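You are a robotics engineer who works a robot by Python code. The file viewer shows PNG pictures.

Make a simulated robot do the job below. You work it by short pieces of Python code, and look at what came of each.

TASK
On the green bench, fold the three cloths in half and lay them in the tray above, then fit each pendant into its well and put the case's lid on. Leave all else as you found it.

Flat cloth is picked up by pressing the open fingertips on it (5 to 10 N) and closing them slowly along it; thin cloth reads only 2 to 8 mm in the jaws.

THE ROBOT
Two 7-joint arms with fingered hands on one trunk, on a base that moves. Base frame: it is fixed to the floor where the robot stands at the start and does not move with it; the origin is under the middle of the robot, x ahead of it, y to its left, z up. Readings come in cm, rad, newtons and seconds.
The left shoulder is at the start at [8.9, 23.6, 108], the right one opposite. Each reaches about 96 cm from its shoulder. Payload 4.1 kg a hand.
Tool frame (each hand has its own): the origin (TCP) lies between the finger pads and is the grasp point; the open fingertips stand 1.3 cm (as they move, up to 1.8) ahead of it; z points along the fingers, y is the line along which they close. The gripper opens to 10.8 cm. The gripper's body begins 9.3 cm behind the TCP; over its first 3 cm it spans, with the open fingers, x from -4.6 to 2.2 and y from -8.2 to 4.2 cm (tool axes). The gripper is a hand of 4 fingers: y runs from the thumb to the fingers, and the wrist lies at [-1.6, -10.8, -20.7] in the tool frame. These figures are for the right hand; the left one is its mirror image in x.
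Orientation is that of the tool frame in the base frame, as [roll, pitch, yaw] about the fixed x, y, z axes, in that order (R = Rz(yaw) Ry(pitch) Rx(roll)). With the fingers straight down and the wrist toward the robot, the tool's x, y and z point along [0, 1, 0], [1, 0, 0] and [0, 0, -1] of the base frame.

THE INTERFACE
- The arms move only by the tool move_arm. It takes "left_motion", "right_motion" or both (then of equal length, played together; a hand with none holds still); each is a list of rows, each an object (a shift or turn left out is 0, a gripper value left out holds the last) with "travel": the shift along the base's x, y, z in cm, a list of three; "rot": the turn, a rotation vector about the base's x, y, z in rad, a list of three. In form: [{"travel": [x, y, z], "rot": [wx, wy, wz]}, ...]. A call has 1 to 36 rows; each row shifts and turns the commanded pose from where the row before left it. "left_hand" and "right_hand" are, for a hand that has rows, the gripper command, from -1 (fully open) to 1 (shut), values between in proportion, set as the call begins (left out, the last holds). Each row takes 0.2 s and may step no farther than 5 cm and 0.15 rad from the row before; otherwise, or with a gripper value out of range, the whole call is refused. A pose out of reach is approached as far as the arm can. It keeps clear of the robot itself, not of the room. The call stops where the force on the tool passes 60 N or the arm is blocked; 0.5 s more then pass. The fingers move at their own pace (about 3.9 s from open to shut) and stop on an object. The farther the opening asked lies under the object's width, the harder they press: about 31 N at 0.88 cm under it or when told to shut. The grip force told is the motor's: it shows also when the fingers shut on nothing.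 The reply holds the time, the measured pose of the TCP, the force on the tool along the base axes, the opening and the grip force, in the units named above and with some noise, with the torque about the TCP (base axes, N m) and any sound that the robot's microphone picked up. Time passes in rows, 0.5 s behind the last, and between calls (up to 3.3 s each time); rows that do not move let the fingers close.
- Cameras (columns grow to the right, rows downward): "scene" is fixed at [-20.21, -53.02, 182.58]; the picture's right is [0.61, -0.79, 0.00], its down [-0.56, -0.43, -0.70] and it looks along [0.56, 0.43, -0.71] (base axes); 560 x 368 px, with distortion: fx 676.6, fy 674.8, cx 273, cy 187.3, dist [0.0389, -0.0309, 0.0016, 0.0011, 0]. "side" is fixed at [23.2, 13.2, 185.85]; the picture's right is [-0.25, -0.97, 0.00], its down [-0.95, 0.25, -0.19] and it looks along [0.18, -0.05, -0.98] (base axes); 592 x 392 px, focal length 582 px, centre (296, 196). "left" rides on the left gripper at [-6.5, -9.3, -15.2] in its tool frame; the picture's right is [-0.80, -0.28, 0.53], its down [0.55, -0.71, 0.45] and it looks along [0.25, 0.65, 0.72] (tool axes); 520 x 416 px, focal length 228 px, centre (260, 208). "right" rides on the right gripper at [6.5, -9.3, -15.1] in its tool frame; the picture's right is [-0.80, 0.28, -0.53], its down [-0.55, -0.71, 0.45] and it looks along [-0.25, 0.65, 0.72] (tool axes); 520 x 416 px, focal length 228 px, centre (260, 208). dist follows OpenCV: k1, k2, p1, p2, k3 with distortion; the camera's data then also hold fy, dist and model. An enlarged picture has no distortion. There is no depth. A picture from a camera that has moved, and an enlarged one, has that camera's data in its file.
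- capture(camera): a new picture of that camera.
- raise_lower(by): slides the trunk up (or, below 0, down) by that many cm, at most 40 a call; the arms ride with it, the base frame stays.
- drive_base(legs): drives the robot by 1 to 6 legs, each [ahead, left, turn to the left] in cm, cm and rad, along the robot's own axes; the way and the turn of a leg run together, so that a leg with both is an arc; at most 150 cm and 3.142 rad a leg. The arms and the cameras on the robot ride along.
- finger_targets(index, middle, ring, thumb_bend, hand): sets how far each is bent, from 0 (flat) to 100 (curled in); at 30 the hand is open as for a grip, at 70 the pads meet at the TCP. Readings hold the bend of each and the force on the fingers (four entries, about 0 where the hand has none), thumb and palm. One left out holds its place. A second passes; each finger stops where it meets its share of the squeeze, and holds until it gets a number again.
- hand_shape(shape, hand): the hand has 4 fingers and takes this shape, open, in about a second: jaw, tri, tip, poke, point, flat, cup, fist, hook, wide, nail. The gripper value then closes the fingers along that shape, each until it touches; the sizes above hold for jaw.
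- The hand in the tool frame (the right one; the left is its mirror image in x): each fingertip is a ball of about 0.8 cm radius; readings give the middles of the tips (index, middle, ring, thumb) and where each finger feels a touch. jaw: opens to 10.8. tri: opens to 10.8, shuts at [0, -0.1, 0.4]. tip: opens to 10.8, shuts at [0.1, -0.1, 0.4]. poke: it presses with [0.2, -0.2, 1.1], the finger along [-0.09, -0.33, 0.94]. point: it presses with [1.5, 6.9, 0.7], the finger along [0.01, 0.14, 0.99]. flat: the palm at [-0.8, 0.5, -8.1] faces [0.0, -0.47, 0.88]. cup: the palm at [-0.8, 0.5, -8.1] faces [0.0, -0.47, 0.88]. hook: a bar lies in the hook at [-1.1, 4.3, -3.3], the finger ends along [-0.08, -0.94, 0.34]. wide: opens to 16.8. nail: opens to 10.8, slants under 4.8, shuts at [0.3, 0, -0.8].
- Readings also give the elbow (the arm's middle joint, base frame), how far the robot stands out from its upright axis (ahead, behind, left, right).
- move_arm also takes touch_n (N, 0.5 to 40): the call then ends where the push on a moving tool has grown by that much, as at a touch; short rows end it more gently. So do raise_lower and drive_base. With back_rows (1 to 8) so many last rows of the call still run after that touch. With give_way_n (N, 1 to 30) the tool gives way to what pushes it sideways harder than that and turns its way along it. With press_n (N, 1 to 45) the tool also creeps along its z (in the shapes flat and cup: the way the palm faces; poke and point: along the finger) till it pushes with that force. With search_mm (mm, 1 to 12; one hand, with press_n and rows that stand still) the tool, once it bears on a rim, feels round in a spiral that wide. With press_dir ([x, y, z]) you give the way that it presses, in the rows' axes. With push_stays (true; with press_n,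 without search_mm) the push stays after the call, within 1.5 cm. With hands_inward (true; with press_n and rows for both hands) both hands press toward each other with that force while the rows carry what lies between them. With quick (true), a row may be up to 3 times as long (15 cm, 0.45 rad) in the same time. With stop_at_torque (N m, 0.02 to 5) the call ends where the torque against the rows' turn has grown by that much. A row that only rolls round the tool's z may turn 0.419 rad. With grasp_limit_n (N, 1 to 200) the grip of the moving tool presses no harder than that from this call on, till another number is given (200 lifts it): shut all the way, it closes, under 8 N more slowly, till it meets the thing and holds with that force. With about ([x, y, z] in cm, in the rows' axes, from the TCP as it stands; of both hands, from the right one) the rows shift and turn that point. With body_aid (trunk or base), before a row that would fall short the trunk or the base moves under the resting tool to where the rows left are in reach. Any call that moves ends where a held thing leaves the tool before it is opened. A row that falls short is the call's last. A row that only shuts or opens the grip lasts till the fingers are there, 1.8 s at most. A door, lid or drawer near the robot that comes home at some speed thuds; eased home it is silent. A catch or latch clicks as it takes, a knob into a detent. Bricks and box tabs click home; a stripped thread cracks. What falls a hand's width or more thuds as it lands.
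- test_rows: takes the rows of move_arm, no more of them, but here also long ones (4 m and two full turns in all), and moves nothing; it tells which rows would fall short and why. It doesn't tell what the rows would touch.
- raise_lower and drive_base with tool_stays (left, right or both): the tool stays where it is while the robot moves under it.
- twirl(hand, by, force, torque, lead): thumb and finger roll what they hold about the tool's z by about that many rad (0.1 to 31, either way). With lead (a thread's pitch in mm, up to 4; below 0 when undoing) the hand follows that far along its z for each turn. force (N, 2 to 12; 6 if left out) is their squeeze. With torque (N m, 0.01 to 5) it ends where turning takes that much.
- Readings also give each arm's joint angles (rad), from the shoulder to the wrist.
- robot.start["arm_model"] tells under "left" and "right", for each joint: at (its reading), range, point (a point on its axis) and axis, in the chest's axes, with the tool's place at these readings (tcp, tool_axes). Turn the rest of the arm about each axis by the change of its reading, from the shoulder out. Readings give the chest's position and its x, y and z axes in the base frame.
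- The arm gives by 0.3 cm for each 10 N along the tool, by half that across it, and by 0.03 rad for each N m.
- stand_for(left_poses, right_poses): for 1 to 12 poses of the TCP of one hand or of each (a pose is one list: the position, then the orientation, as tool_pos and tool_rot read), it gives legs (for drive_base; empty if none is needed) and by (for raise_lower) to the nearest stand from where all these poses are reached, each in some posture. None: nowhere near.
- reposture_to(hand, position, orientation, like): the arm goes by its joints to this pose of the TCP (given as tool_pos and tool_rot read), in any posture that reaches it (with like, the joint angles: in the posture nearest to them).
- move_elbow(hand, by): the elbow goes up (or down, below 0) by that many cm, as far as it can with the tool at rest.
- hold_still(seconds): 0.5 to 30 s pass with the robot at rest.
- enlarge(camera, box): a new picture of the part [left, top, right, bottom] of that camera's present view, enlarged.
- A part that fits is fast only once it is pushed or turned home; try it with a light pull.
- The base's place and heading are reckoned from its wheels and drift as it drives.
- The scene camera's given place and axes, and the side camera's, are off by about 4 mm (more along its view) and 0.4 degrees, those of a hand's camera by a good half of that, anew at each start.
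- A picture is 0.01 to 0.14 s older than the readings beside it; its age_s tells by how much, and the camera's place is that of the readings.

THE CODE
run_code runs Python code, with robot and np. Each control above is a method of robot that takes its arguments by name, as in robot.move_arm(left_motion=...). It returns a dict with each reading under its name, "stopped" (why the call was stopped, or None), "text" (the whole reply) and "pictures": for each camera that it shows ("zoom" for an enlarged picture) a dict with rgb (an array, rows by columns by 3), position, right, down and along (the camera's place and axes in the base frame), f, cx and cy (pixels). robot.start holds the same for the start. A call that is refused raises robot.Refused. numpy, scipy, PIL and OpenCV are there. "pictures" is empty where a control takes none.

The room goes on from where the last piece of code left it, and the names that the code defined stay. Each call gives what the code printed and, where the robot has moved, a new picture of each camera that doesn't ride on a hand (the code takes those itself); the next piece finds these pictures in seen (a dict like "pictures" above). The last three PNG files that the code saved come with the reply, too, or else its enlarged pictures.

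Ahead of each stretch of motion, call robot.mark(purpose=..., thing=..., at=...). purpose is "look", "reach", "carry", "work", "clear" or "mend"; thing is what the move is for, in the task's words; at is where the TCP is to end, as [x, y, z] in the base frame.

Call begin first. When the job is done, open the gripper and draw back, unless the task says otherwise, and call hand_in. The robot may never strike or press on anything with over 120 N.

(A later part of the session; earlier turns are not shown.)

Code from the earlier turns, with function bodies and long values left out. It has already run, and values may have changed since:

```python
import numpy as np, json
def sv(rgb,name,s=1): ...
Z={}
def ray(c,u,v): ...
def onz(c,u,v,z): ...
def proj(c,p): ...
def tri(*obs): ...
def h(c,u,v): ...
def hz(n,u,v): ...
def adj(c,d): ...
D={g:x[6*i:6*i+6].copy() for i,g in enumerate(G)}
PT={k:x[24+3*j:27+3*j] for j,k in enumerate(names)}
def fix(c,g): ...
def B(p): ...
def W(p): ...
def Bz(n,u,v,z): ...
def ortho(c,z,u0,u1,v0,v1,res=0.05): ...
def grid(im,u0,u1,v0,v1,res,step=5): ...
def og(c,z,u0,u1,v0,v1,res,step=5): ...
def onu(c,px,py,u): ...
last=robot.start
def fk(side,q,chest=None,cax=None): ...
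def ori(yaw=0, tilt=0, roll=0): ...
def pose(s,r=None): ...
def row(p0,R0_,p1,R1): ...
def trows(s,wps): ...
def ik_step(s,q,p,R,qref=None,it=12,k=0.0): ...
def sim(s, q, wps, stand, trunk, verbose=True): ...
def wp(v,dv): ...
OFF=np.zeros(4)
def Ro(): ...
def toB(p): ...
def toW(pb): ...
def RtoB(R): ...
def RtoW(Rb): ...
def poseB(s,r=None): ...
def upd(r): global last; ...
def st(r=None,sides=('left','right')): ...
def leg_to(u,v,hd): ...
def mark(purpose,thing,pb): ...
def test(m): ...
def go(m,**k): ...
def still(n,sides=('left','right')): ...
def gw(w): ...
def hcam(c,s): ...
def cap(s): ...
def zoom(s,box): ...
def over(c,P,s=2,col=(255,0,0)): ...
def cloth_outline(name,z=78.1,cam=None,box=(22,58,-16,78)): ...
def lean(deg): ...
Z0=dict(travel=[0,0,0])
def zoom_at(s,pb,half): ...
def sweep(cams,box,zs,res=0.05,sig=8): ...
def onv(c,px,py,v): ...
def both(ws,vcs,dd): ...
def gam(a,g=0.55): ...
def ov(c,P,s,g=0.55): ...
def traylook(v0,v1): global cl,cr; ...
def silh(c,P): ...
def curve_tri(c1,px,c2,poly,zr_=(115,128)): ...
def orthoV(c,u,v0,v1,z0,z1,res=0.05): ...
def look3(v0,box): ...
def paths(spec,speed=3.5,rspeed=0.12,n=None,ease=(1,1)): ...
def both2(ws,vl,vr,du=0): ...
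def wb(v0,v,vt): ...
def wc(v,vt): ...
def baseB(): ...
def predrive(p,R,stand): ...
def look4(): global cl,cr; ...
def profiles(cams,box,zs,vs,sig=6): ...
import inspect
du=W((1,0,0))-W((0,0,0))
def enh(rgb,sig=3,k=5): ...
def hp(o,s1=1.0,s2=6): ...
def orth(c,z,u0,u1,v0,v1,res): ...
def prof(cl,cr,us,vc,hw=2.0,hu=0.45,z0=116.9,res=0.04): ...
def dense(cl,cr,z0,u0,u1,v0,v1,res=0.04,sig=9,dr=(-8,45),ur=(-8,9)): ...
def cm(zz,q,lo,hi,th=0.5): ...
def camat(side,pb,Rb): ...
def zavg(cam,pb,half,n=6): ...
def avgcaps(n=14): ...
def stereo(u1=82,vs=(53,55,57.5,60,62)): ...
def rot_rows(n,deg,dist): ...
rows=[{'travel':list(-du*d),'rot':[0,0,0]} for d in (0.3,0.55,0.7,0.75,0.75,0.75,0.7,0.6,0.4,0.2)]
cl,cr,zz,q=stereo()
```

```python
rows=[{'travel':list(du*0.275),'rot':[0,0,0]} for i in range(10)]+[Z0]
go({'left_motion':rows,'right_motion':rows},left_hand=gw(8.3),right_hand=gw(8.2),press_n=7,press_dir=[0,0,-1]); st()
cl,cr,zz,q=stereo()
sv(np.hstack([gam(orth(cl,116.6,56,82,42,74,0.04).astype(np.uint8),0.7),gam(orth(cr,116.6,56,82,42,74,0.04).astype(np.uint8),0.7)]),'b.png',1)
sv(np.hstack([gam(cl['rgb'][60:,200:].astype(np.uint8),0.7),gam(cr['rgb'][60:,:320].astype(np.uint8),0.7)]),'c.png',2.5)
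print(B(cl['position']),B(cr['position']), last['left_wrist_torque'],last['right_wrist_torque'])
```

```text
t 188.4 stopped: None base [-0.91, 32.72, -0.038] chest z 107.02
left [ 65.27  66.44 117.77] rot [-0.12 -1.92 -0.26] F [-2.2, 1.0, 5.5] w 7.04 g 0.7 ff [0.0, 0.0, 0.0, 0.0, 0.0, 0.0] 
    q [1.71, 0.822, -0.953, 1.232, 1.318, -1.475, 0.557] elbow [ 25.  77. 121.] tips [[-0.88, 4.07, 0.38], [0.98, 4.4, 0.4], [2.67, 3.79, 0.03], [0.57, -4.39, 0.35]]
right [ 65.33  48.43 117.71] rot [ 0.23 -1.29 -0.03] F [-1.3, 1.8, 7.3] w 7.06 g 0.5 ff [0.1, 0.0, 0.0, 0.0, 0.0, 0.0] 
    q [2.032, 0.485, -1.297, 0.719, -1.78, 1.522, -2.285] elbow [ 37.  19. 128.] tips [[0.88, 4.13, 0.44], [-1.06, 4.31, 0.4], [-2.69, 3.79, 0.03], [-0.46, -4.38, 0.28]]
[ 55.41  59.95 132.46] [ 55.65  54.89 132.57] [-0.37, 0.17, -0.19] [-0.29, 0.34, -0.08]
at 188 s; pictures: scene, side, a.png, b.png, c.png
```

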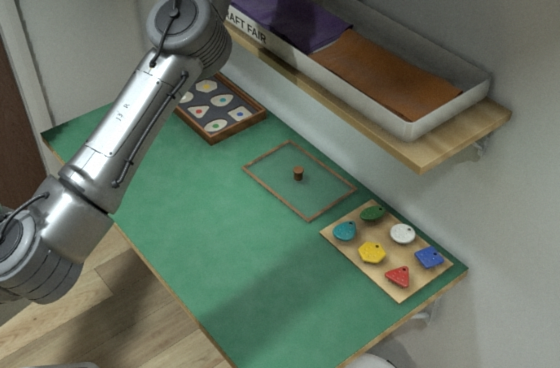

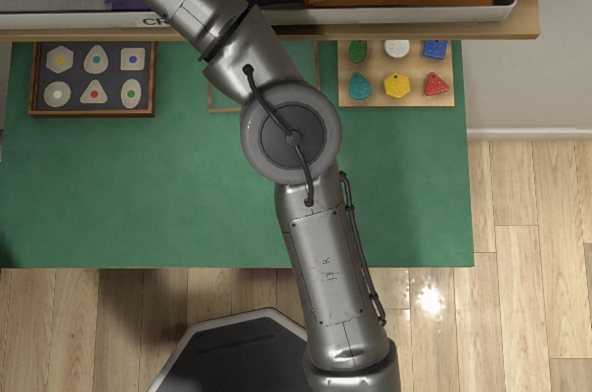

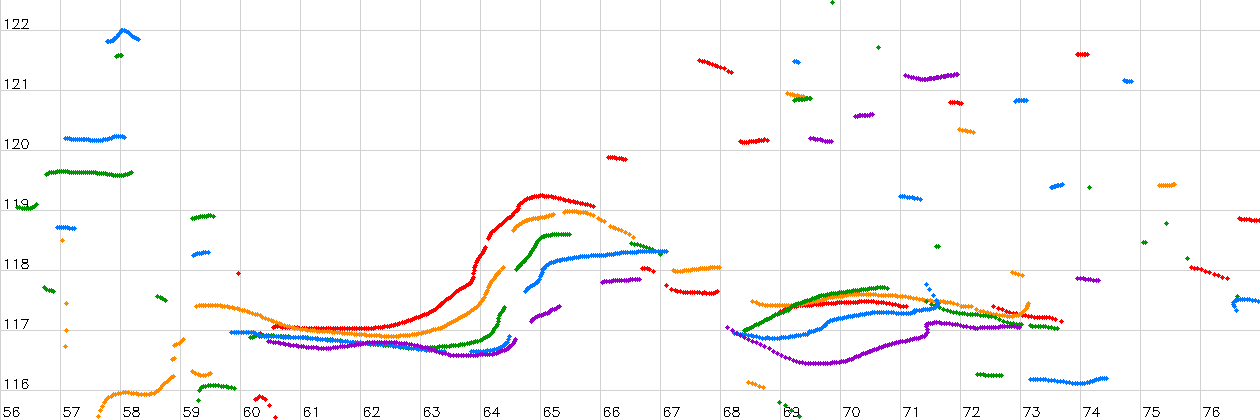

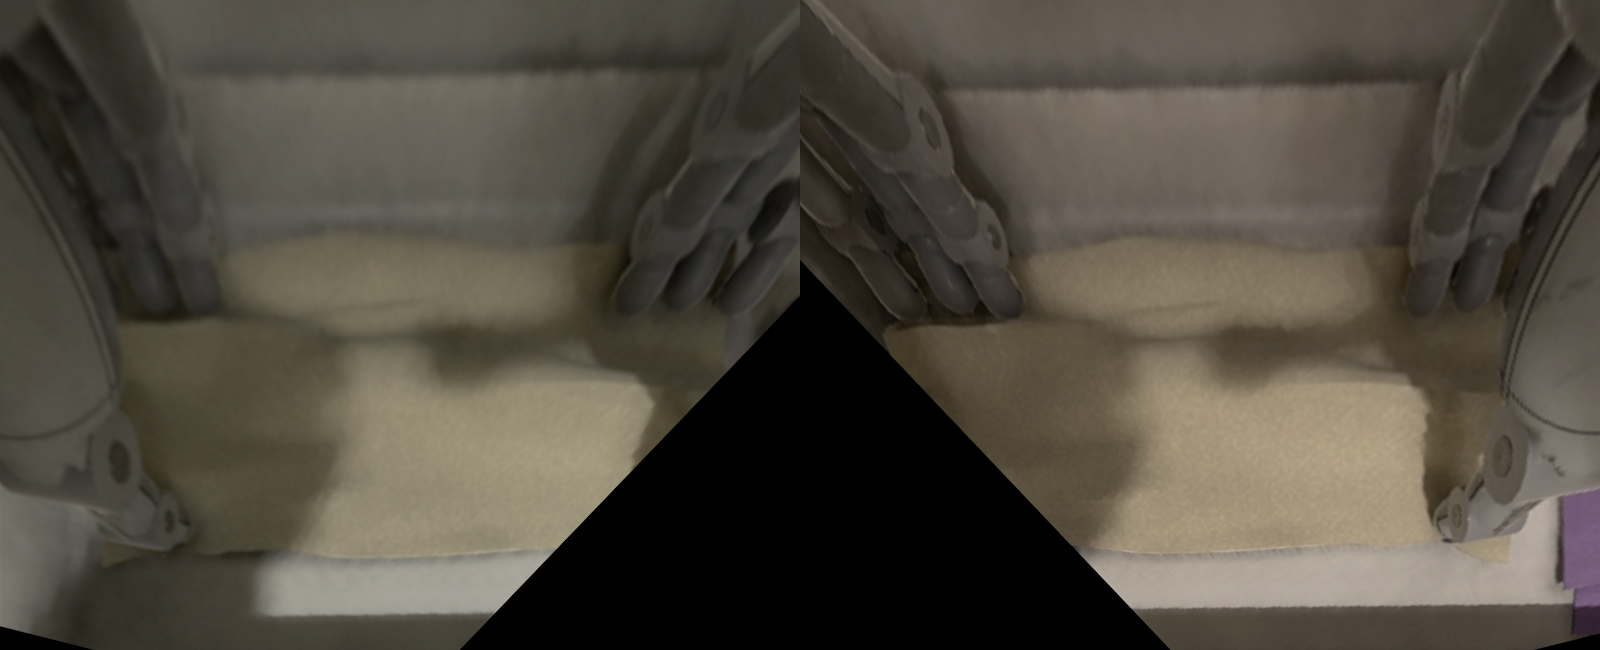

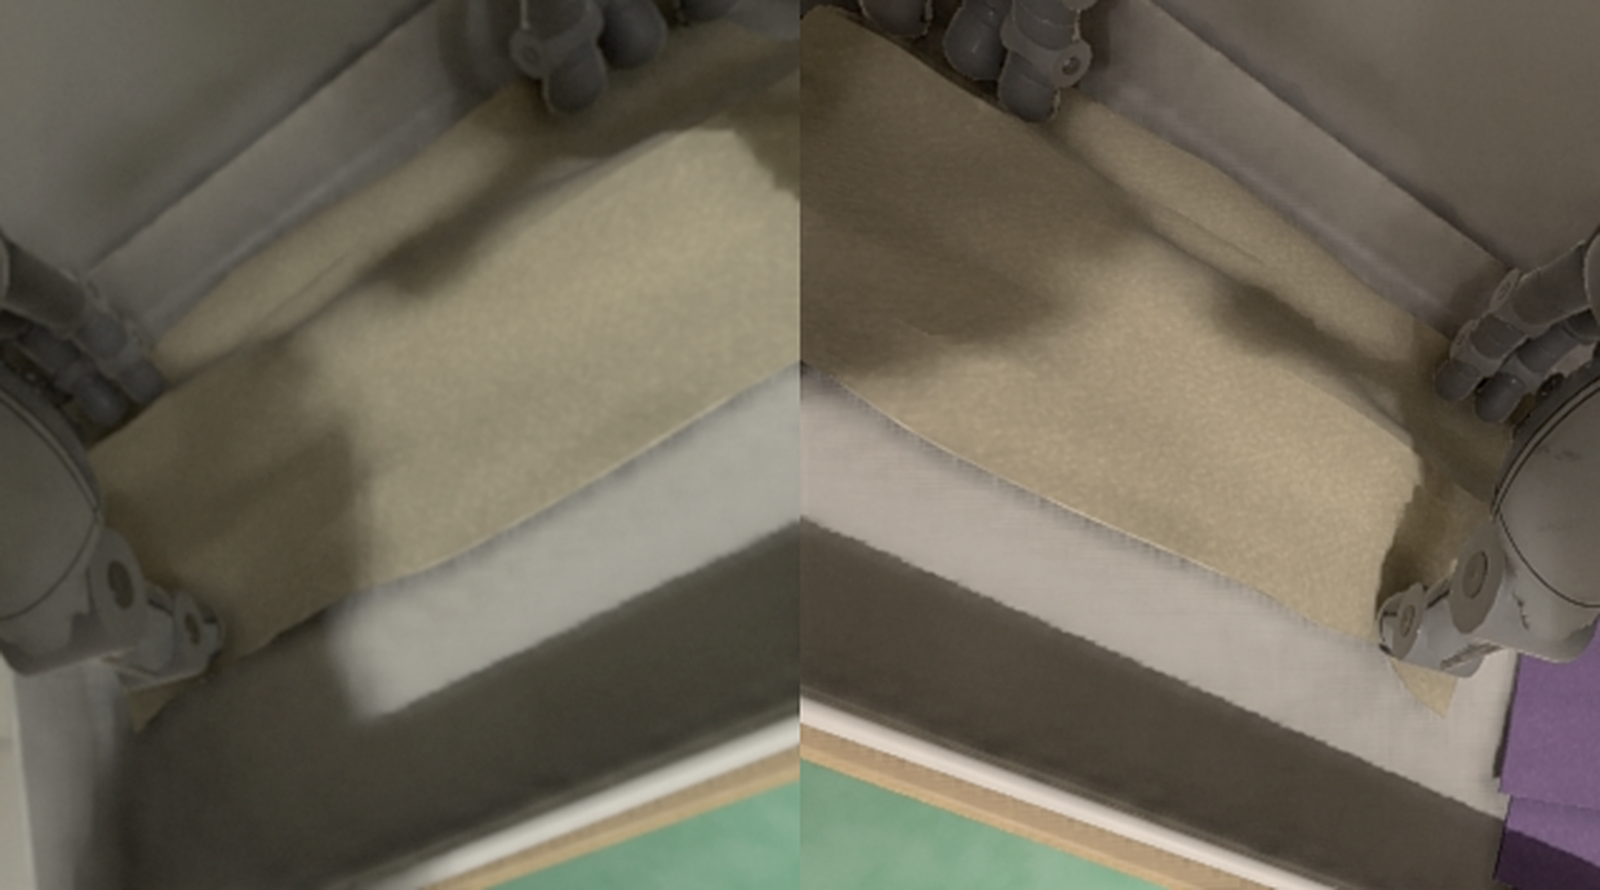

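```python
r=robot.capture(camera='right'); print([ (k,r[k]) for k in r if k in ('time','left_width','right_width','left_wrist_force','right_wrist_force','left_fingertips','right_fingertips')])
cl,cr,zz,q=stereo(vs=(51,54,57.5,61,64))
sv(np.hstack([gam(orth(cl,116.6,56,82,42,74,0.04).astype(np.uint8),0.7),gam(orth(cr,116.6,56,82,42,74,0.04).astype(np.uint8),0.7)]),'b.png',1)
```

```text
[]
at 188 s; pictures: a.png, b.png
```

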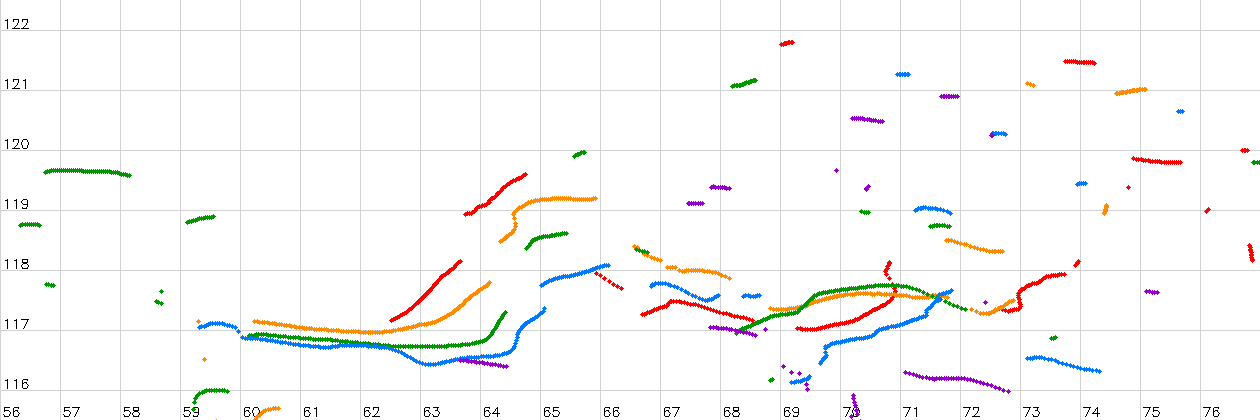

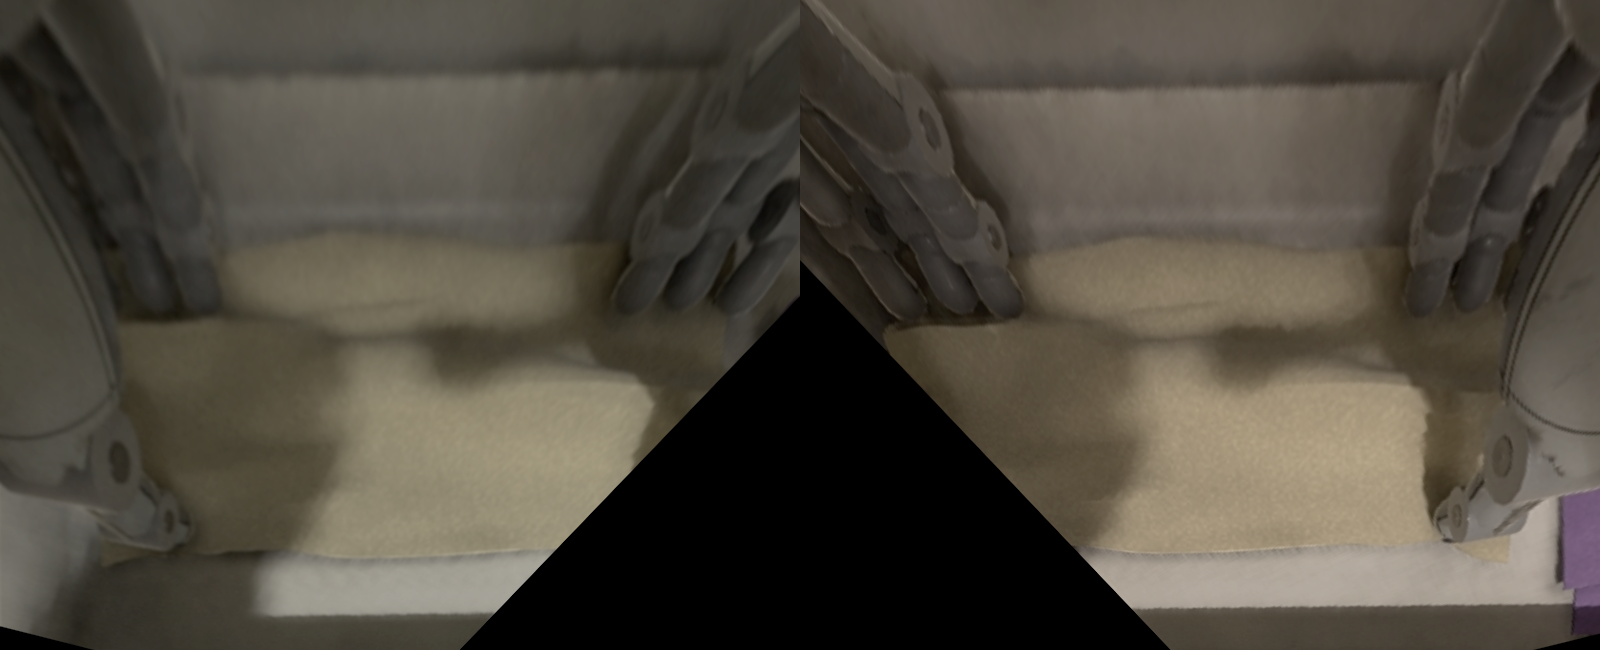

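```python
rows=[{'travel':list(du*0.15),'rot':[0,0,0]} for i in range(5)]+[Z0]
go({'left_motion':rows,'right_motion':rows},left_hand=gw(10.5),right_hand=gw(10.7),press_n=6,press_dir=[0,0,-1]); st()
cl,cr,zz,q=stereo(vs=(51,54,57.5,61,64))
sv(np.hstack([gam(orth(cl,116.6,56,82,42,74,0.04).astype(np.uint8),0.7),gam(orth(cr,116.6,56,82,42,74,0.04).astype(np.uint8),0.7)]),'b.png',1)
sv(np.hstack([gam(cl['rgb'][60:,200:].astype(np.uint8),0.7),gam(cr['rgb'][60:,:320].astype(np.uint8),0.7)]),'c.png',2.5)
```

```text
t 190.1 stopped: None base [-0.91, 32.73, -0.038] chest z 107.02
left [ 66.02  66.38 117.64] rot [-0.12 -1.92 -0.31] F [-1.0, -0.9, 5.1] w 10.34 g 0.1 ff [0.1, 0.1, 0.0, 0.0, 0.0, 0.0] 
    q [1.716, 0.803, -0.958, 1.194, 1.314, -1.464, 0.538] elbow [ 26.  77. 121.] tips [[-0.82, 6.07, 0.44], [1.0, 5.98, 0.41], [2.66, 5.98, -0.04], [0.81, -6.28, 0.17]]
right [ 66.23  48.39 117.55] rot [ 0.11 -1.92 -0.14] F [-5.5, 1.1, 3.3] w 10.27 g 0.0 ff [0.0, 1.8, 0.1, 0.1, 0.0, 0.0] 
    q [2.03, 0.473, -1.3, 0.688, -1.787, 1.506, -2.304] elbow [ 37.  20. 128.] tips [[0.87, 6.12, 0.41], [-1.05, 6.33, 0.42], [-2.7, 6.18, 0.05], [-0.62, -6.09, 0.2]]
at 190 s; pictures: scene, side, a.png, b.png, c.png
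```

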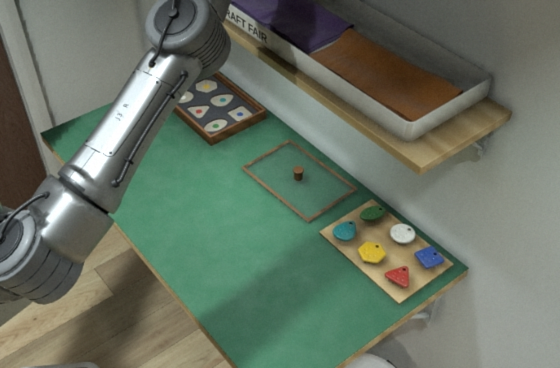

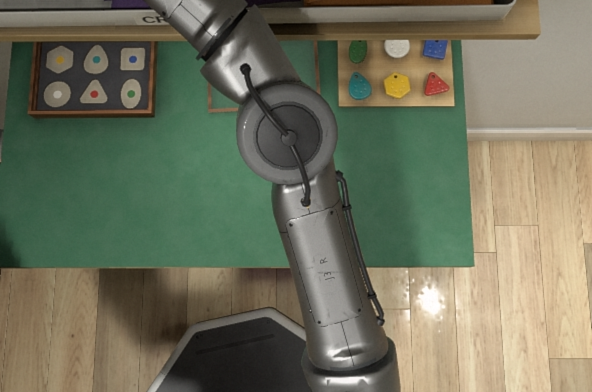

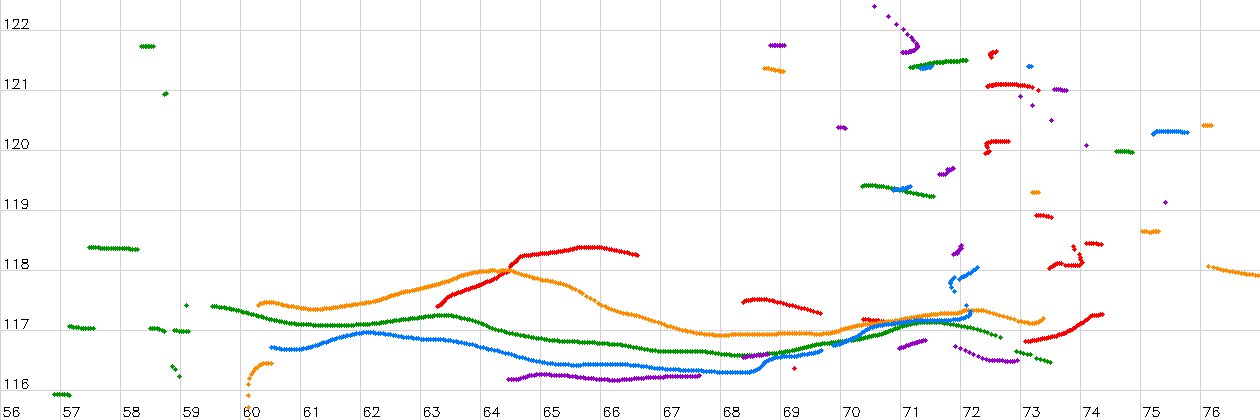

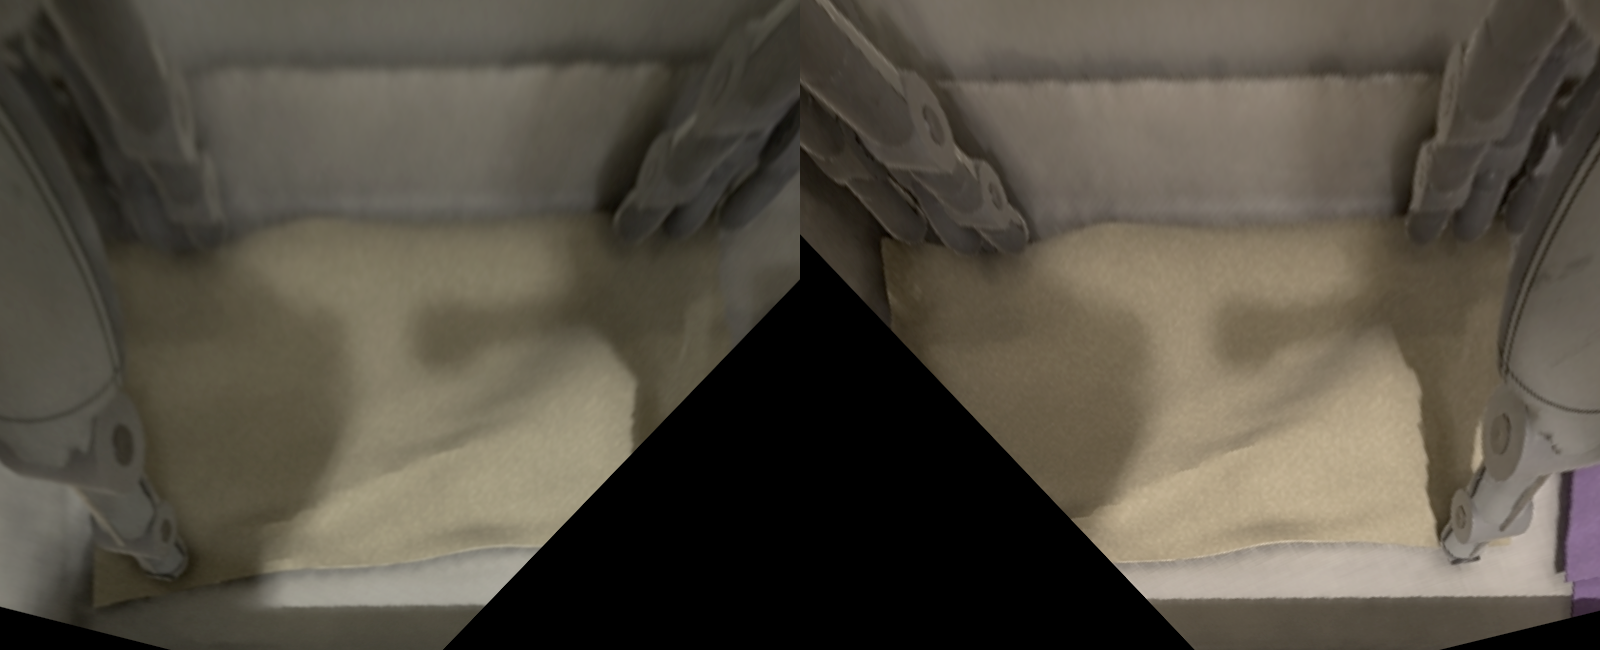

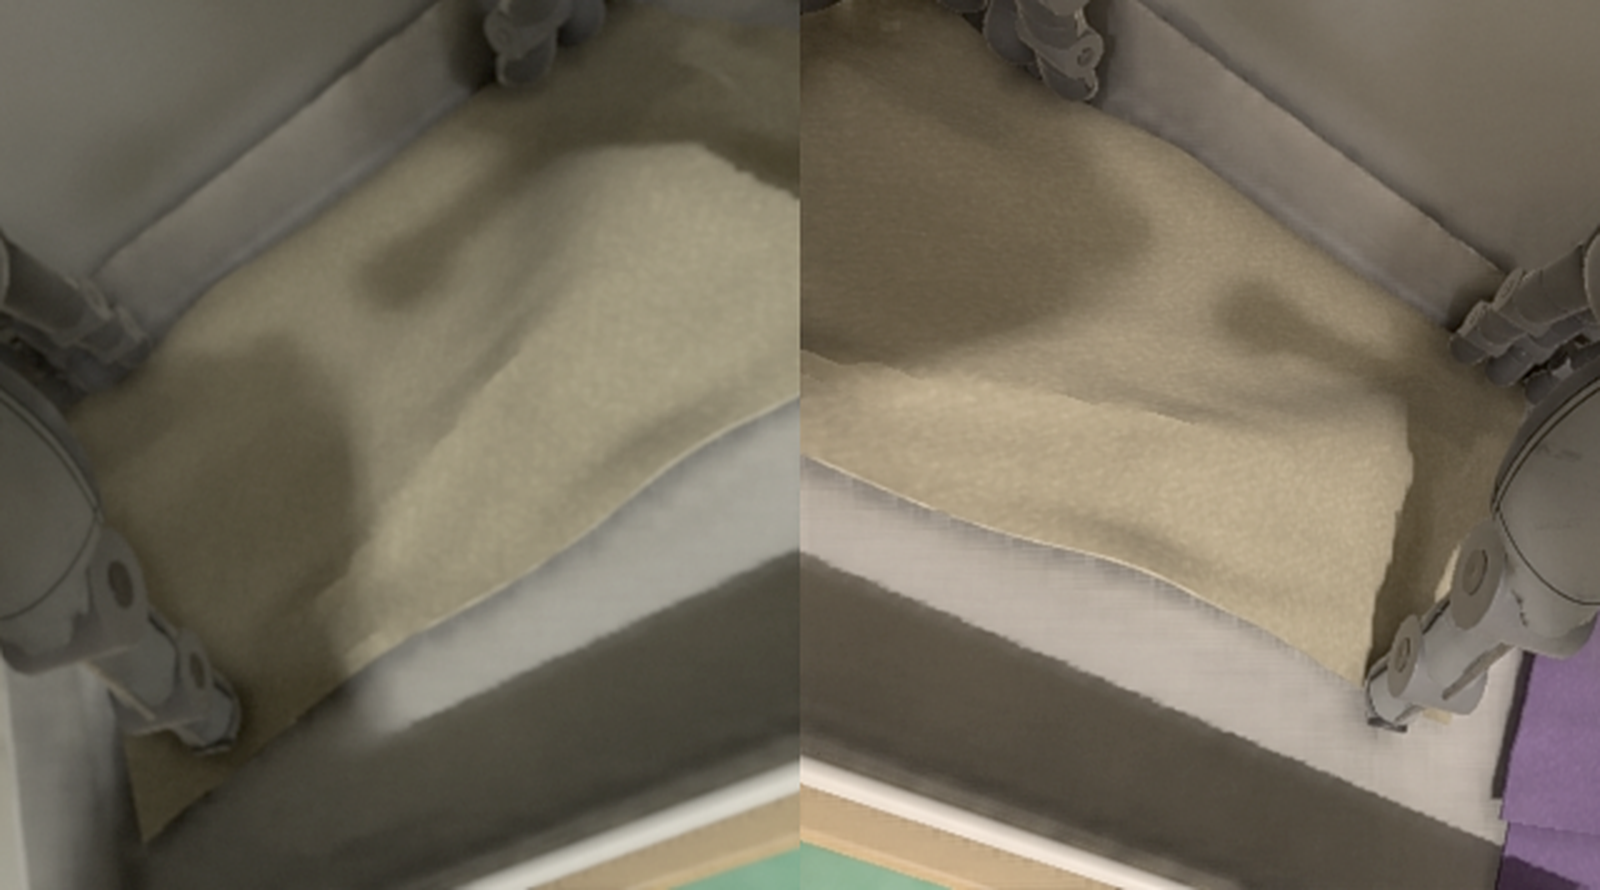

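```python
mark('clear','beige cloth',(63,57.5,124.5))
sp={'left':[((65.7,66.4,119.3),ori(0,3)),((64.8,66.4,122),ori(0,5)),((63,66.4,124.5),ori(0,7))],'right':[((65.7,48.4,119.3),ori(0,3)),((64.8,48.4,122),ori(0,5)),((63,48.4,124.5),ori(0,7))]}
m=paths(sp,speed=[1.0,1.6,1.8]); go(m); st()
cl,cr,zz,q=stereo(vs=(51,54,57.5,61,64))
sv(np.hstack([gam(orth(cl,116.6,54,80,42,74,0.04).astype(np.uint8),0.7),gam(orth(cr,116.6,54,80,42,74,0.04).astype(np.uint8),0.7)]),'b.png',1)
sv(np.hstack([gam(cl['rgb'][60:,200:].astype(np.uint8),0.7),gam(cr['rgb'][60:,:320].astype(np.uint8),0.7)]),'c.png',2.5)
print(B(cl['position']),B(cr['position']))
```

```text
t 192.0 stopped: None base [-0.91, 32.72, -0.038] chest z 107.01
left [ 63.22  66.39 124.32] rot [-0.11 -7.08  0.04] F [3.0, 0.9, 2.2] w 10.64 g 0.1 ff [0.0, 0.0, 0.0, 0.1, 0.1, 0.1] 
    q [1.768, 0.871, -0.901, 1.288, 1.302, -1.506, 0.586] elbow [ 24.  78. 123.] tips [[-0.82, 6.07, 0.44], [1.0, 5.98, 0.41], [2.66, 5.98, -0.04], [0.7, -6.07, 0.23]]
right [ 63.15  48.48 124.32] rot [-0.1  -6.8   0.26] F [0.8, -0.3, -1.4] w 10.63 g 0.0 ff [0.0, 0.1, 0.0, 0.0, 0.1, 0.0] 
    q [2.135, 0.511, -1.3, 0.756, -1.796, 1.553, -2.272] elbow [ 35.  19. 132.] tips [[0.87, 6.12, 0.41], [-0.93, 6.16, 0.46], [-2.7, 6.18, 0.05], [-0.62, -6.09, 0.2]]
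[ 52.1   59.84 138.06] [ 52.08  54.93 138.16]
at 192 s; pictures: scene, side, a.png, b.png, c.png
```

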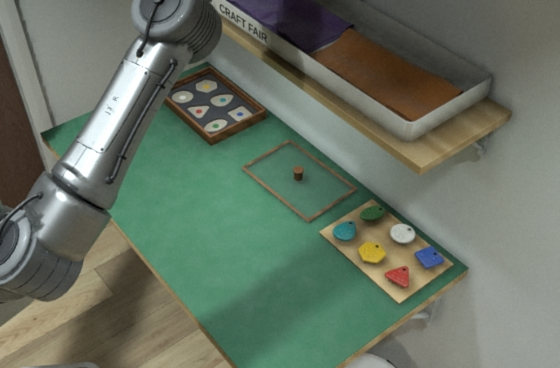

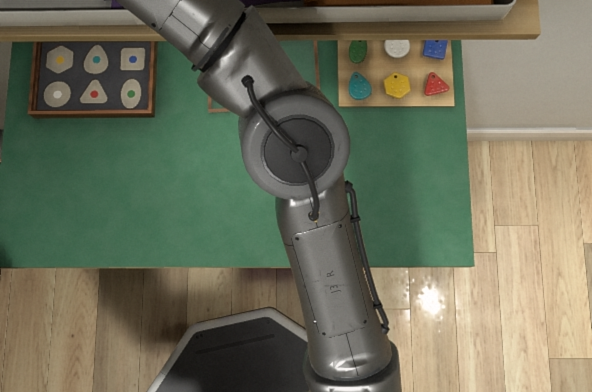

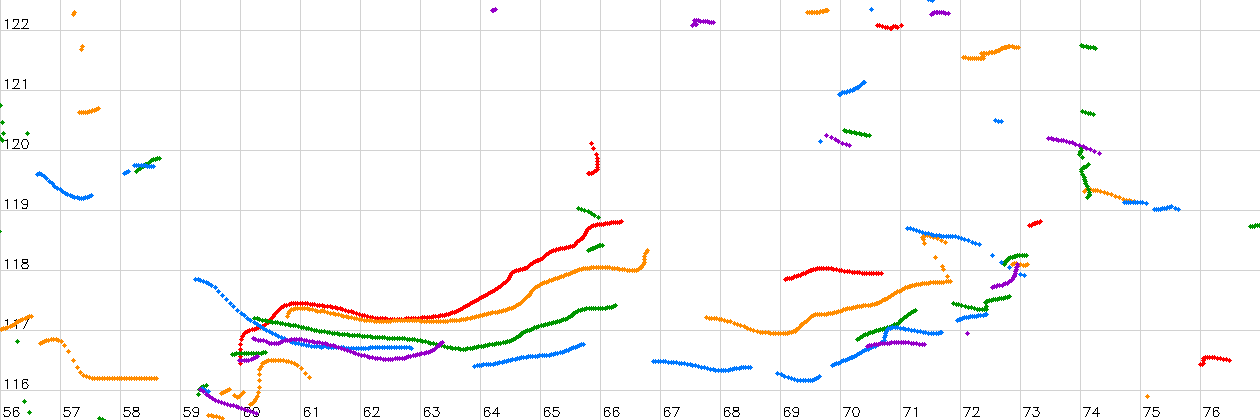

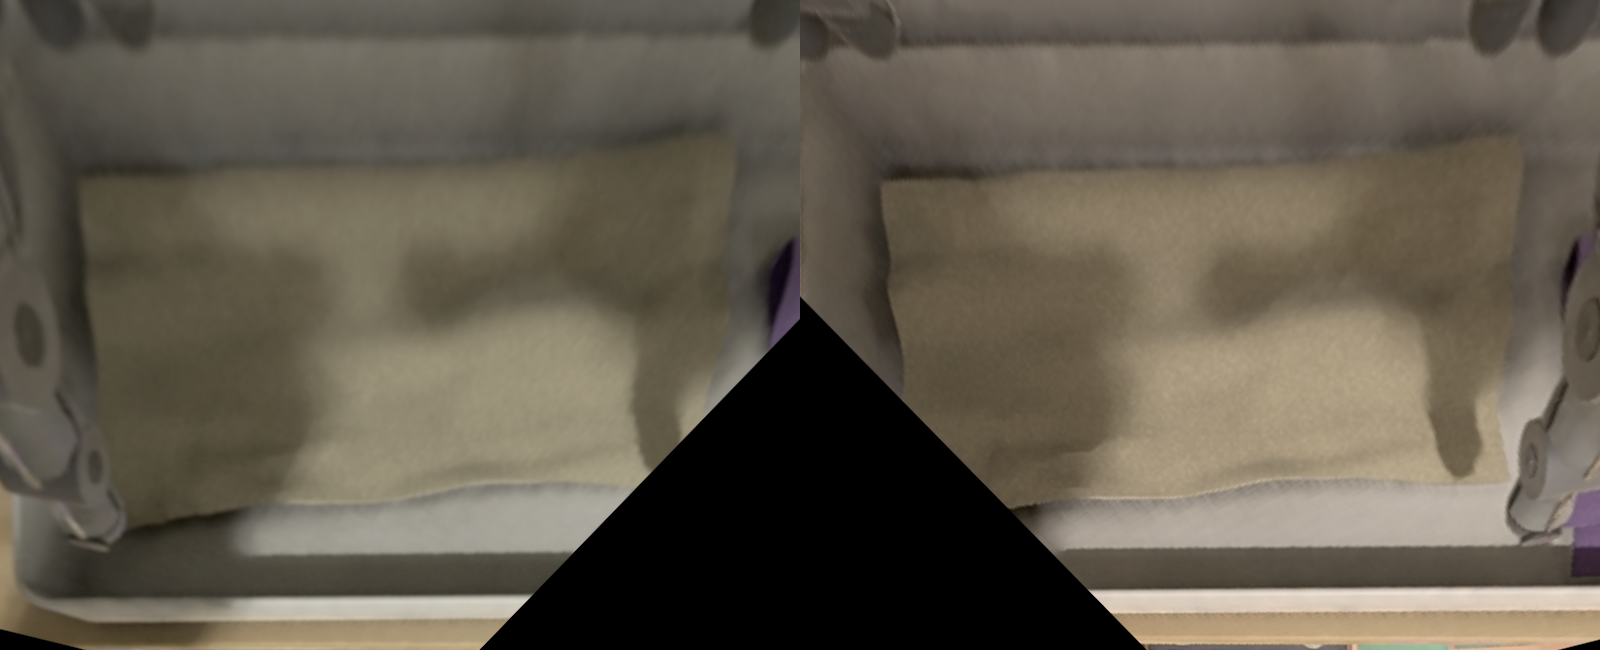

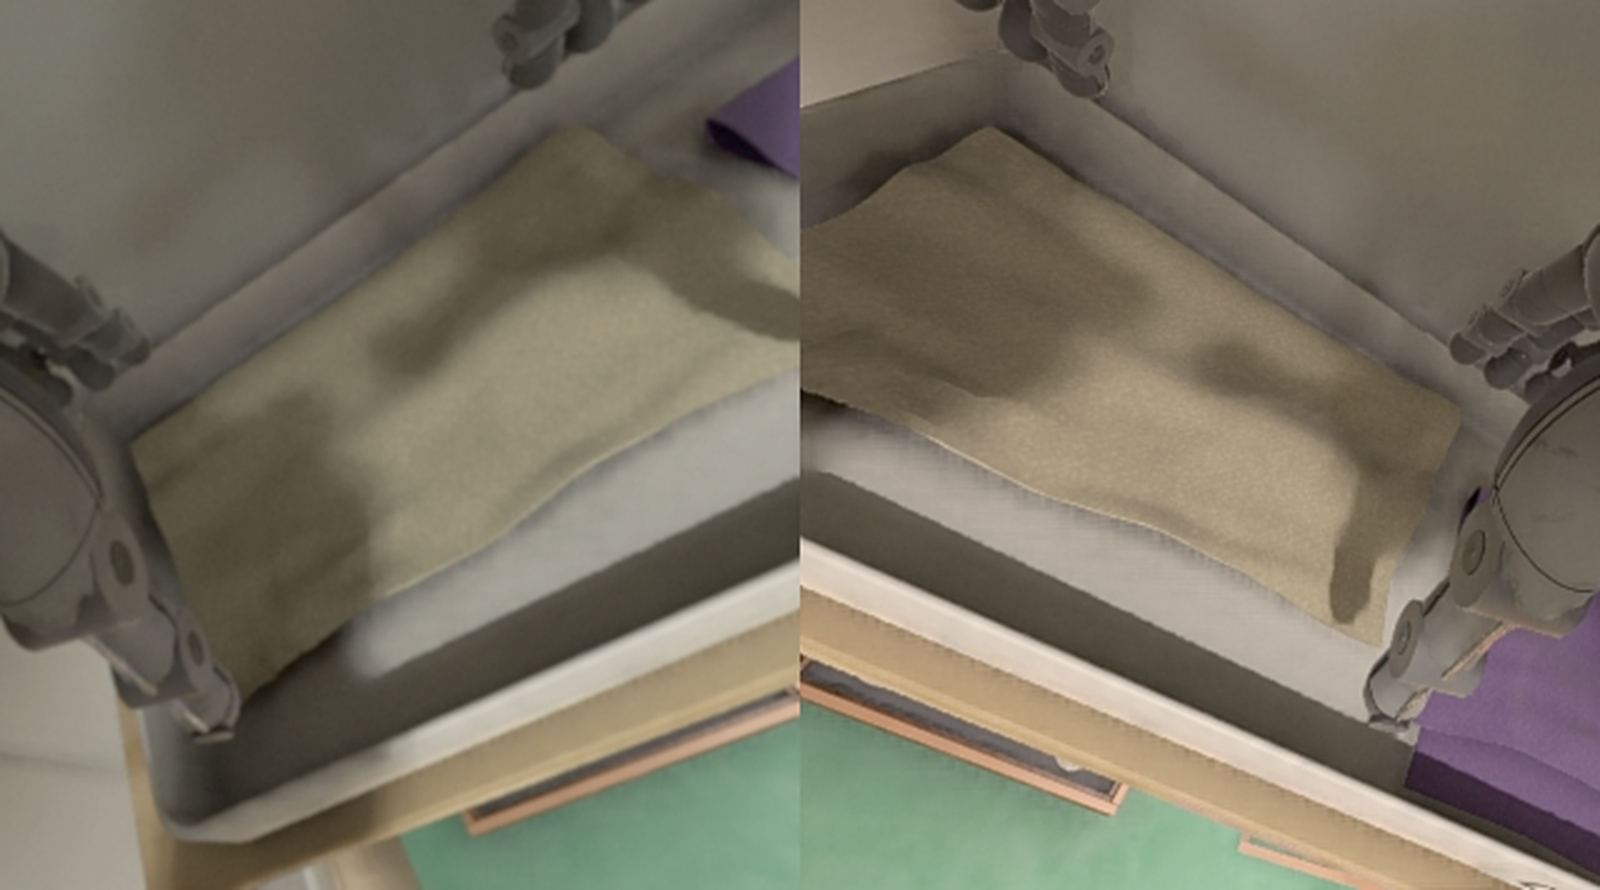

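```python
zc=zavg('side',(64,58.2,79.1),72,6)
im=og(zc,79.1,54,74,44,73,0.022,1); sv(gam(im,0.8),'a.png',1)
zb=zavg('side',(65,-1,79.85),72,6)
im=og(zb,79.85,56,74,-13,12,0.02,1); sv(gam(im,0.9),'b.png',1)
zsb=zavg('scene',(65,-1,79.85),70,6)
im=og(zsb,79.85,56,74,-13,12,0.02,1); sv(gam(im,0.9),'c.png',1)
```

```text
at 192 s; pictures: a.png, b.png, c.png
```

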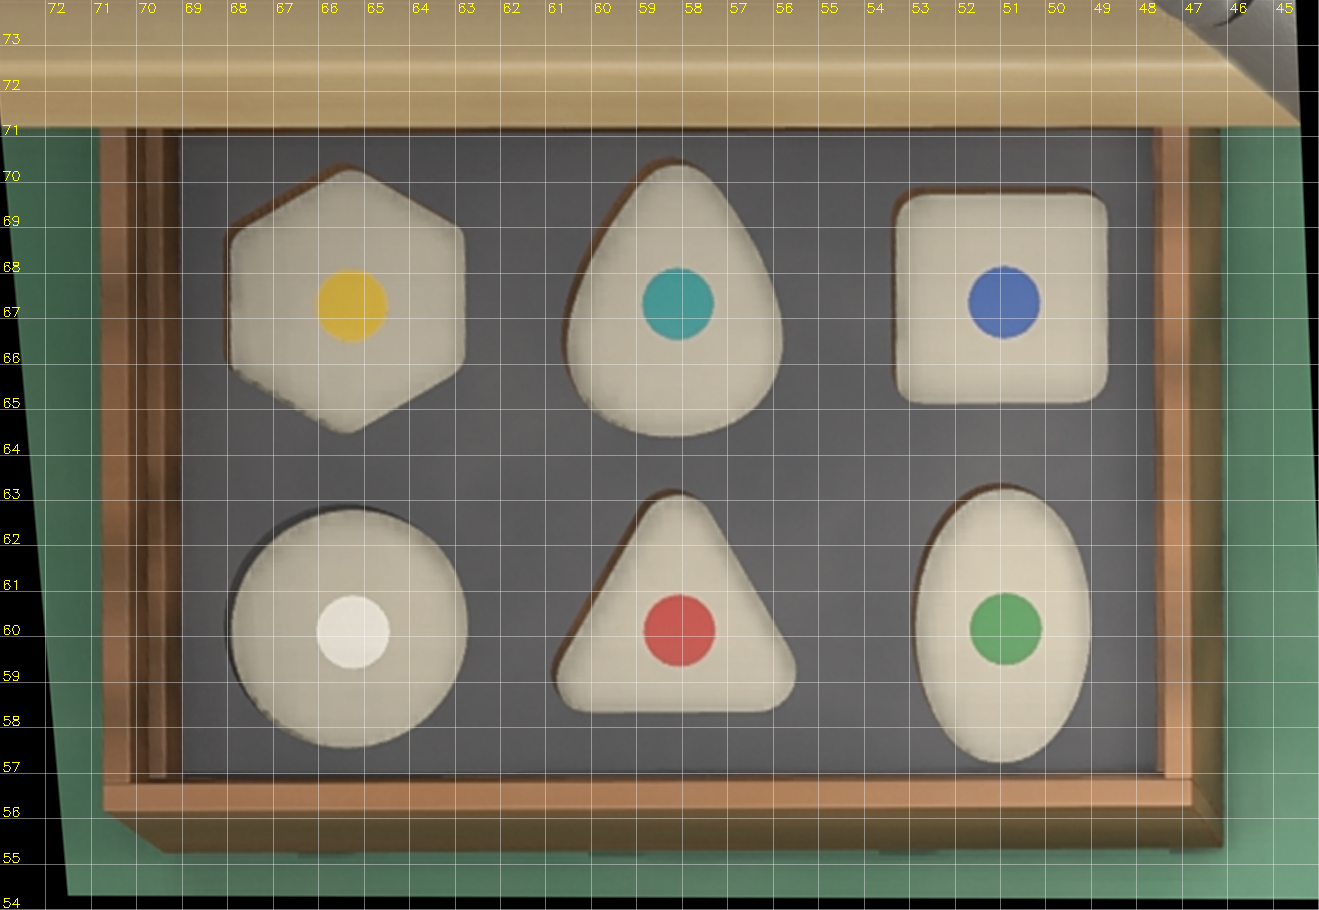

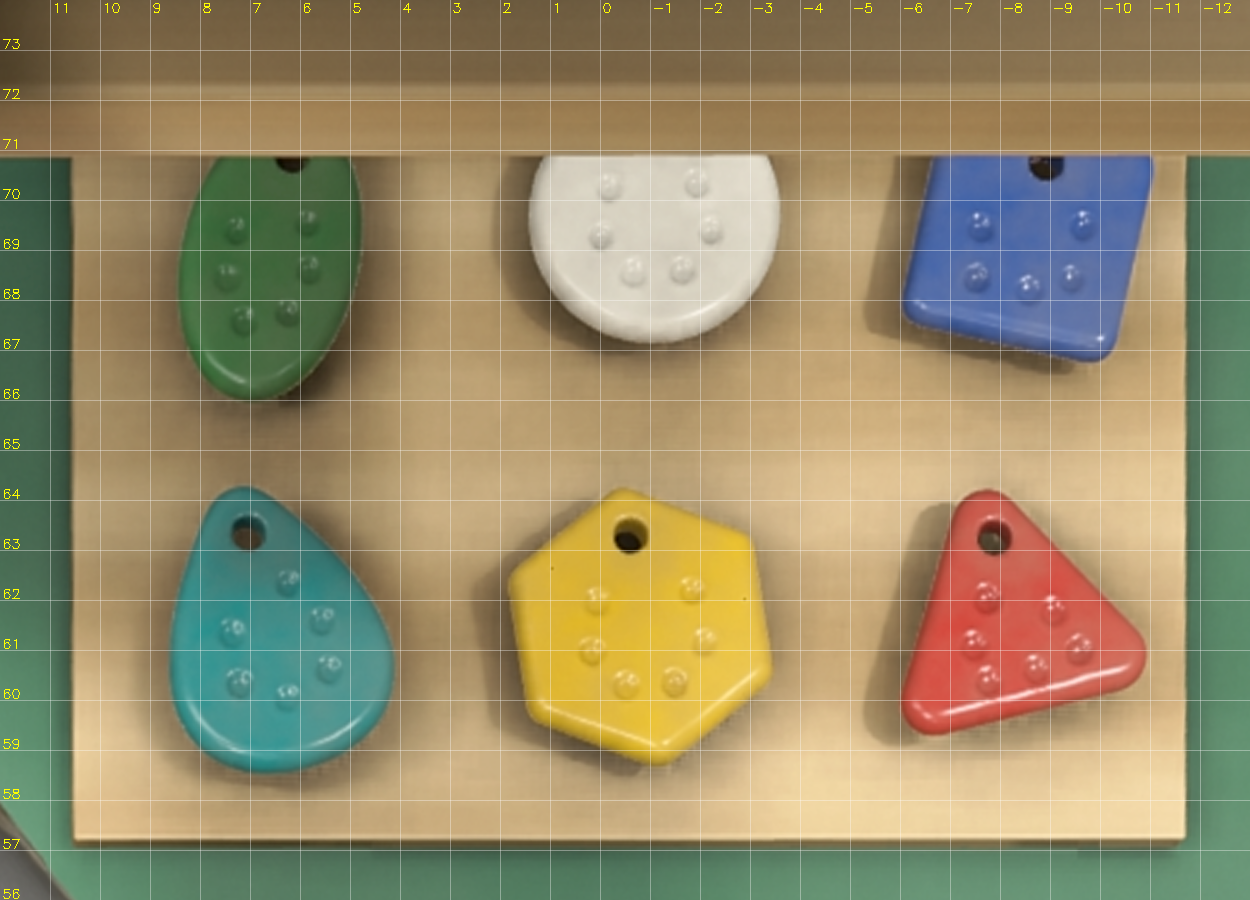

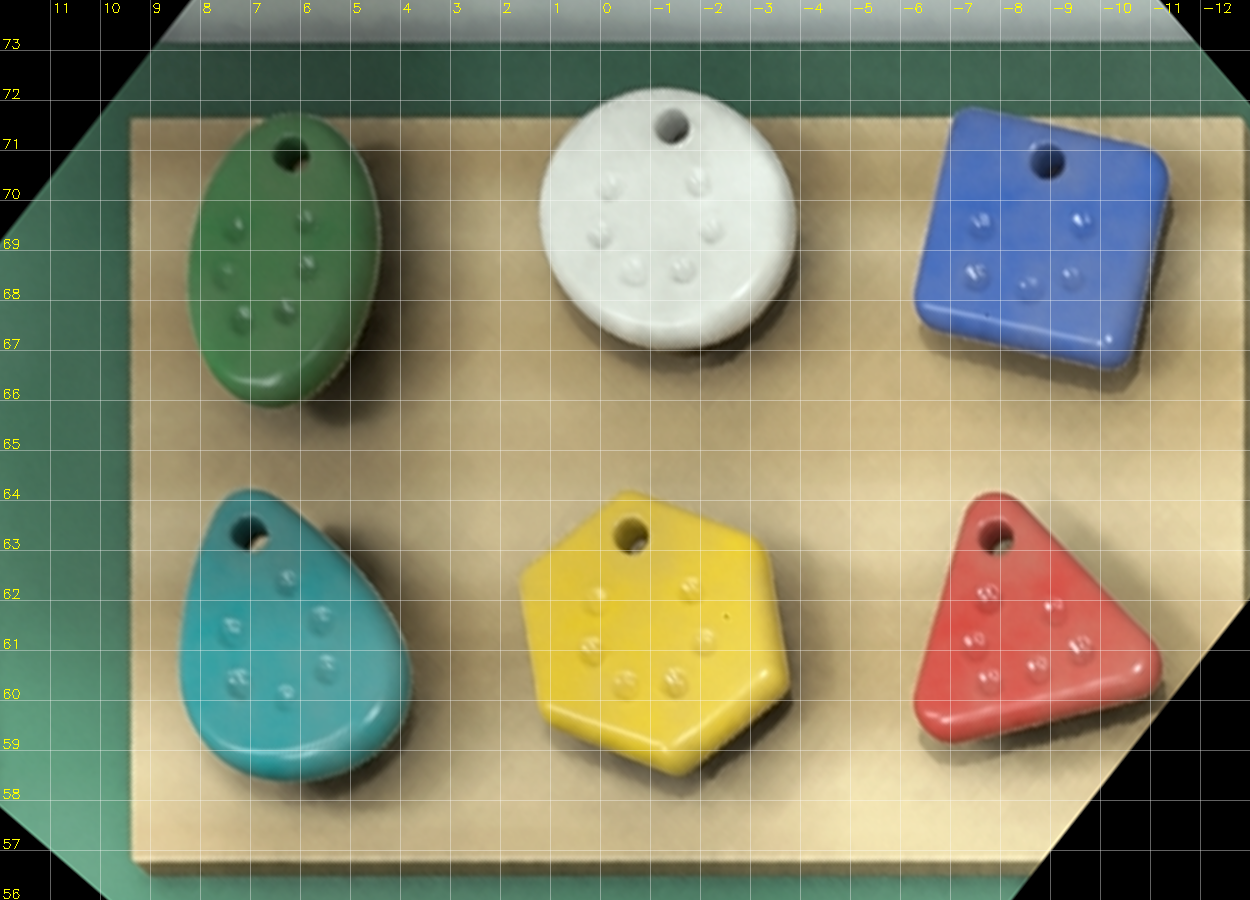

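```python
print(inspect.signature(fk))
am=robot.start['arm_model']['left']
print(am)
print({k:np.round(v,4) for k,v in D.items()})
print(list(PT.keys()) if hasattr(PT,'keys') else PT)
print(OFF)
q=np.array(last['left_joint angles'])
print(fk('left',q))
print(last['chest position'],last['chest axes'],last['trunk travel left (down, up)'],last['stands out'])
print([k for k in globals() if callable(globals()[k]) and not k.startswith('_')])
sv(gam(Z['sunder']['rgb'],0.7),'a.png',2)
sv(gam(robot.start['pictures']['left']['rgb'],0.7),'b.png',2)
sv(gam(robot.start['pictures']['right']['rgb'],0.7),'c.png',2)
```

```text
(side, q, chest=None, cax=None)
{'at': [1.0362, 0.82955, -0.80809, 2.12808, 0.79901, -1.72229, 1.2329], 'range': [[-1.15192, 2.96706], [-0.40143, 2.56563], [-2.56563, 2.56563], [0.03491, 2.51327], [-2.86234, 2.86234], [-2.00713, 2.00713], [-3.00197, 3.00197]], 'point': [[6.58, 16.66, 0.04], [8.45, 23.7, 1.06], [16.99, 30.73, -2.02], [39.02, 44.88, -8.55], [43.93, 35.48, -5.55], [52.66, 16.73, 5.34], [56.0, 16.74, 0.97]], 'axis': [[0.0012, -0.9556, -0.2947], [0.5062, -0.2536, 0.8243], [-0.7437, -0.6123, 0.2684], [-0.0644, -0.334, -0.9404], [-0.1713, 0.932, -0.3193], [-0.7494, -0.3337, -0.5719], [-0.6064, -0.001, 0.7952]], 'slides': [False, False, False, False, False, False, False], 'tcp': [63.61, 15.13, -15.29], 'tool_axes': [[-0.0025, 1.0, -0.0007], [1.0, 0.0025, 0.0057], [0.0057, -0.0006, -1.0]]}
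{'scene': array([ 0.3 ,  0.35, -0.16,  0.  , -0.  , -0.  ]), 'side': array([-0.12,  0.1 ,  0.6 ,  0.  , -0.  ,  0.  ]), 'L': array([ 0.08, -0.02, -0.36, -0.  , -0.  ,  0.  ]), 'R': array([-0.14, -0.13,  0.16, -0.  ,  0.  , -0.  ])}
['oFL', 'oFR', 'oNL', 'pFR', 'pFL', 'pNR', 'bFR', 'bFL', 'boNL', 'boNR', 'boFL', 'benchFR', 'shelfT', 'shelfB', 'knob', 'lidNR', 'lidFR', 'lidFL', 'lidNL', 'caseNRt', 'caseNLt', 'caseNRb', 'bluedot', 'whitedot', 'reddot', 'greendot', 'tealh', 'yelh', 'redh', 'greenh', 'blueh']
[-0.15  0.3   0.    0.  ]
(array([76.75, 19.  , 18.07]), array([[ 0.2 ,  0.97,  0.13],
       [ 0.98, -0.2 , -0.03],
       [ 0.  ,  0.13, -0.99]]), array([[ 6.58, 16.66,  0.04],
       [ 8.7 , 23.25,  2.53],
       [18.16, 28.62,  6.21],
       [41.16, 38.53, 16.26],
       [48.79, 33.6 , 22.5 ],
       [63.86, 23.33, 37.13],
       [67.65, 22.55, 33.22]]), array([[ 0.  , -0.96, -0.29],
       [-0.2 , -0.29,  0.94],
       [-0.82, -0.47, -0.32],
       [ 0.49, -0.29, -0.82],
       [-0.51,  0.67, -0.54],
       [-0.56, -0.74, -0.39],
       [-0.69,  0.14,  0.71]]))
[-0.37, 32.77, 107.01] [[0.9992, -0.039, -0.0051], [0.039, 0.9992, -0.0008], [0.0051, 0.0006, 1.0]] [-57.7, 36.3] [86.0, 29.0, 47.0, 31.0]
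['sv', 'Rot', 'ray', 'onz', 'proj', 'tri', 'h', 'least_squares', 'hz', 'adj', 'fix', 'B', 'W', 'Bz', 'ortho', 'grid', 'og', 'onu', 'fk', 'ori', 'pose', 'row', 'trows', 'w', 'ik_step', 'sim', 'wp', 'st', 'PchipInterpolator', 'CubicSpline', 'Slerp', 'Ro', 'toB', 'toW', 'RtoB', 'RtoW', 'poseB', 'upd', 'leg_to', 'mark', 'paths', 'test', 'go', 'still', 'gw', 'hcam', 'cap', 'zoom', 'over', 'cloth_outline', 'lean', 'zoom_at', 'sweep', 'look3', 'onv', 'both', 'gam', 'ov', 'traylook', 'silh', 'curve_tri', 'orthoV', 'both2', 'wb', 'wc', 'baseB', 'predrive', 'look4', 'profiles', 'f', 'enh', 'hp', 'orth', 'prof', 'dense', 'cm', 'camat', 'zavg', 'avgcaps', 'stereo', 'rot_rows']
at 192 s; pictures: a.png, b.png, c.png
```

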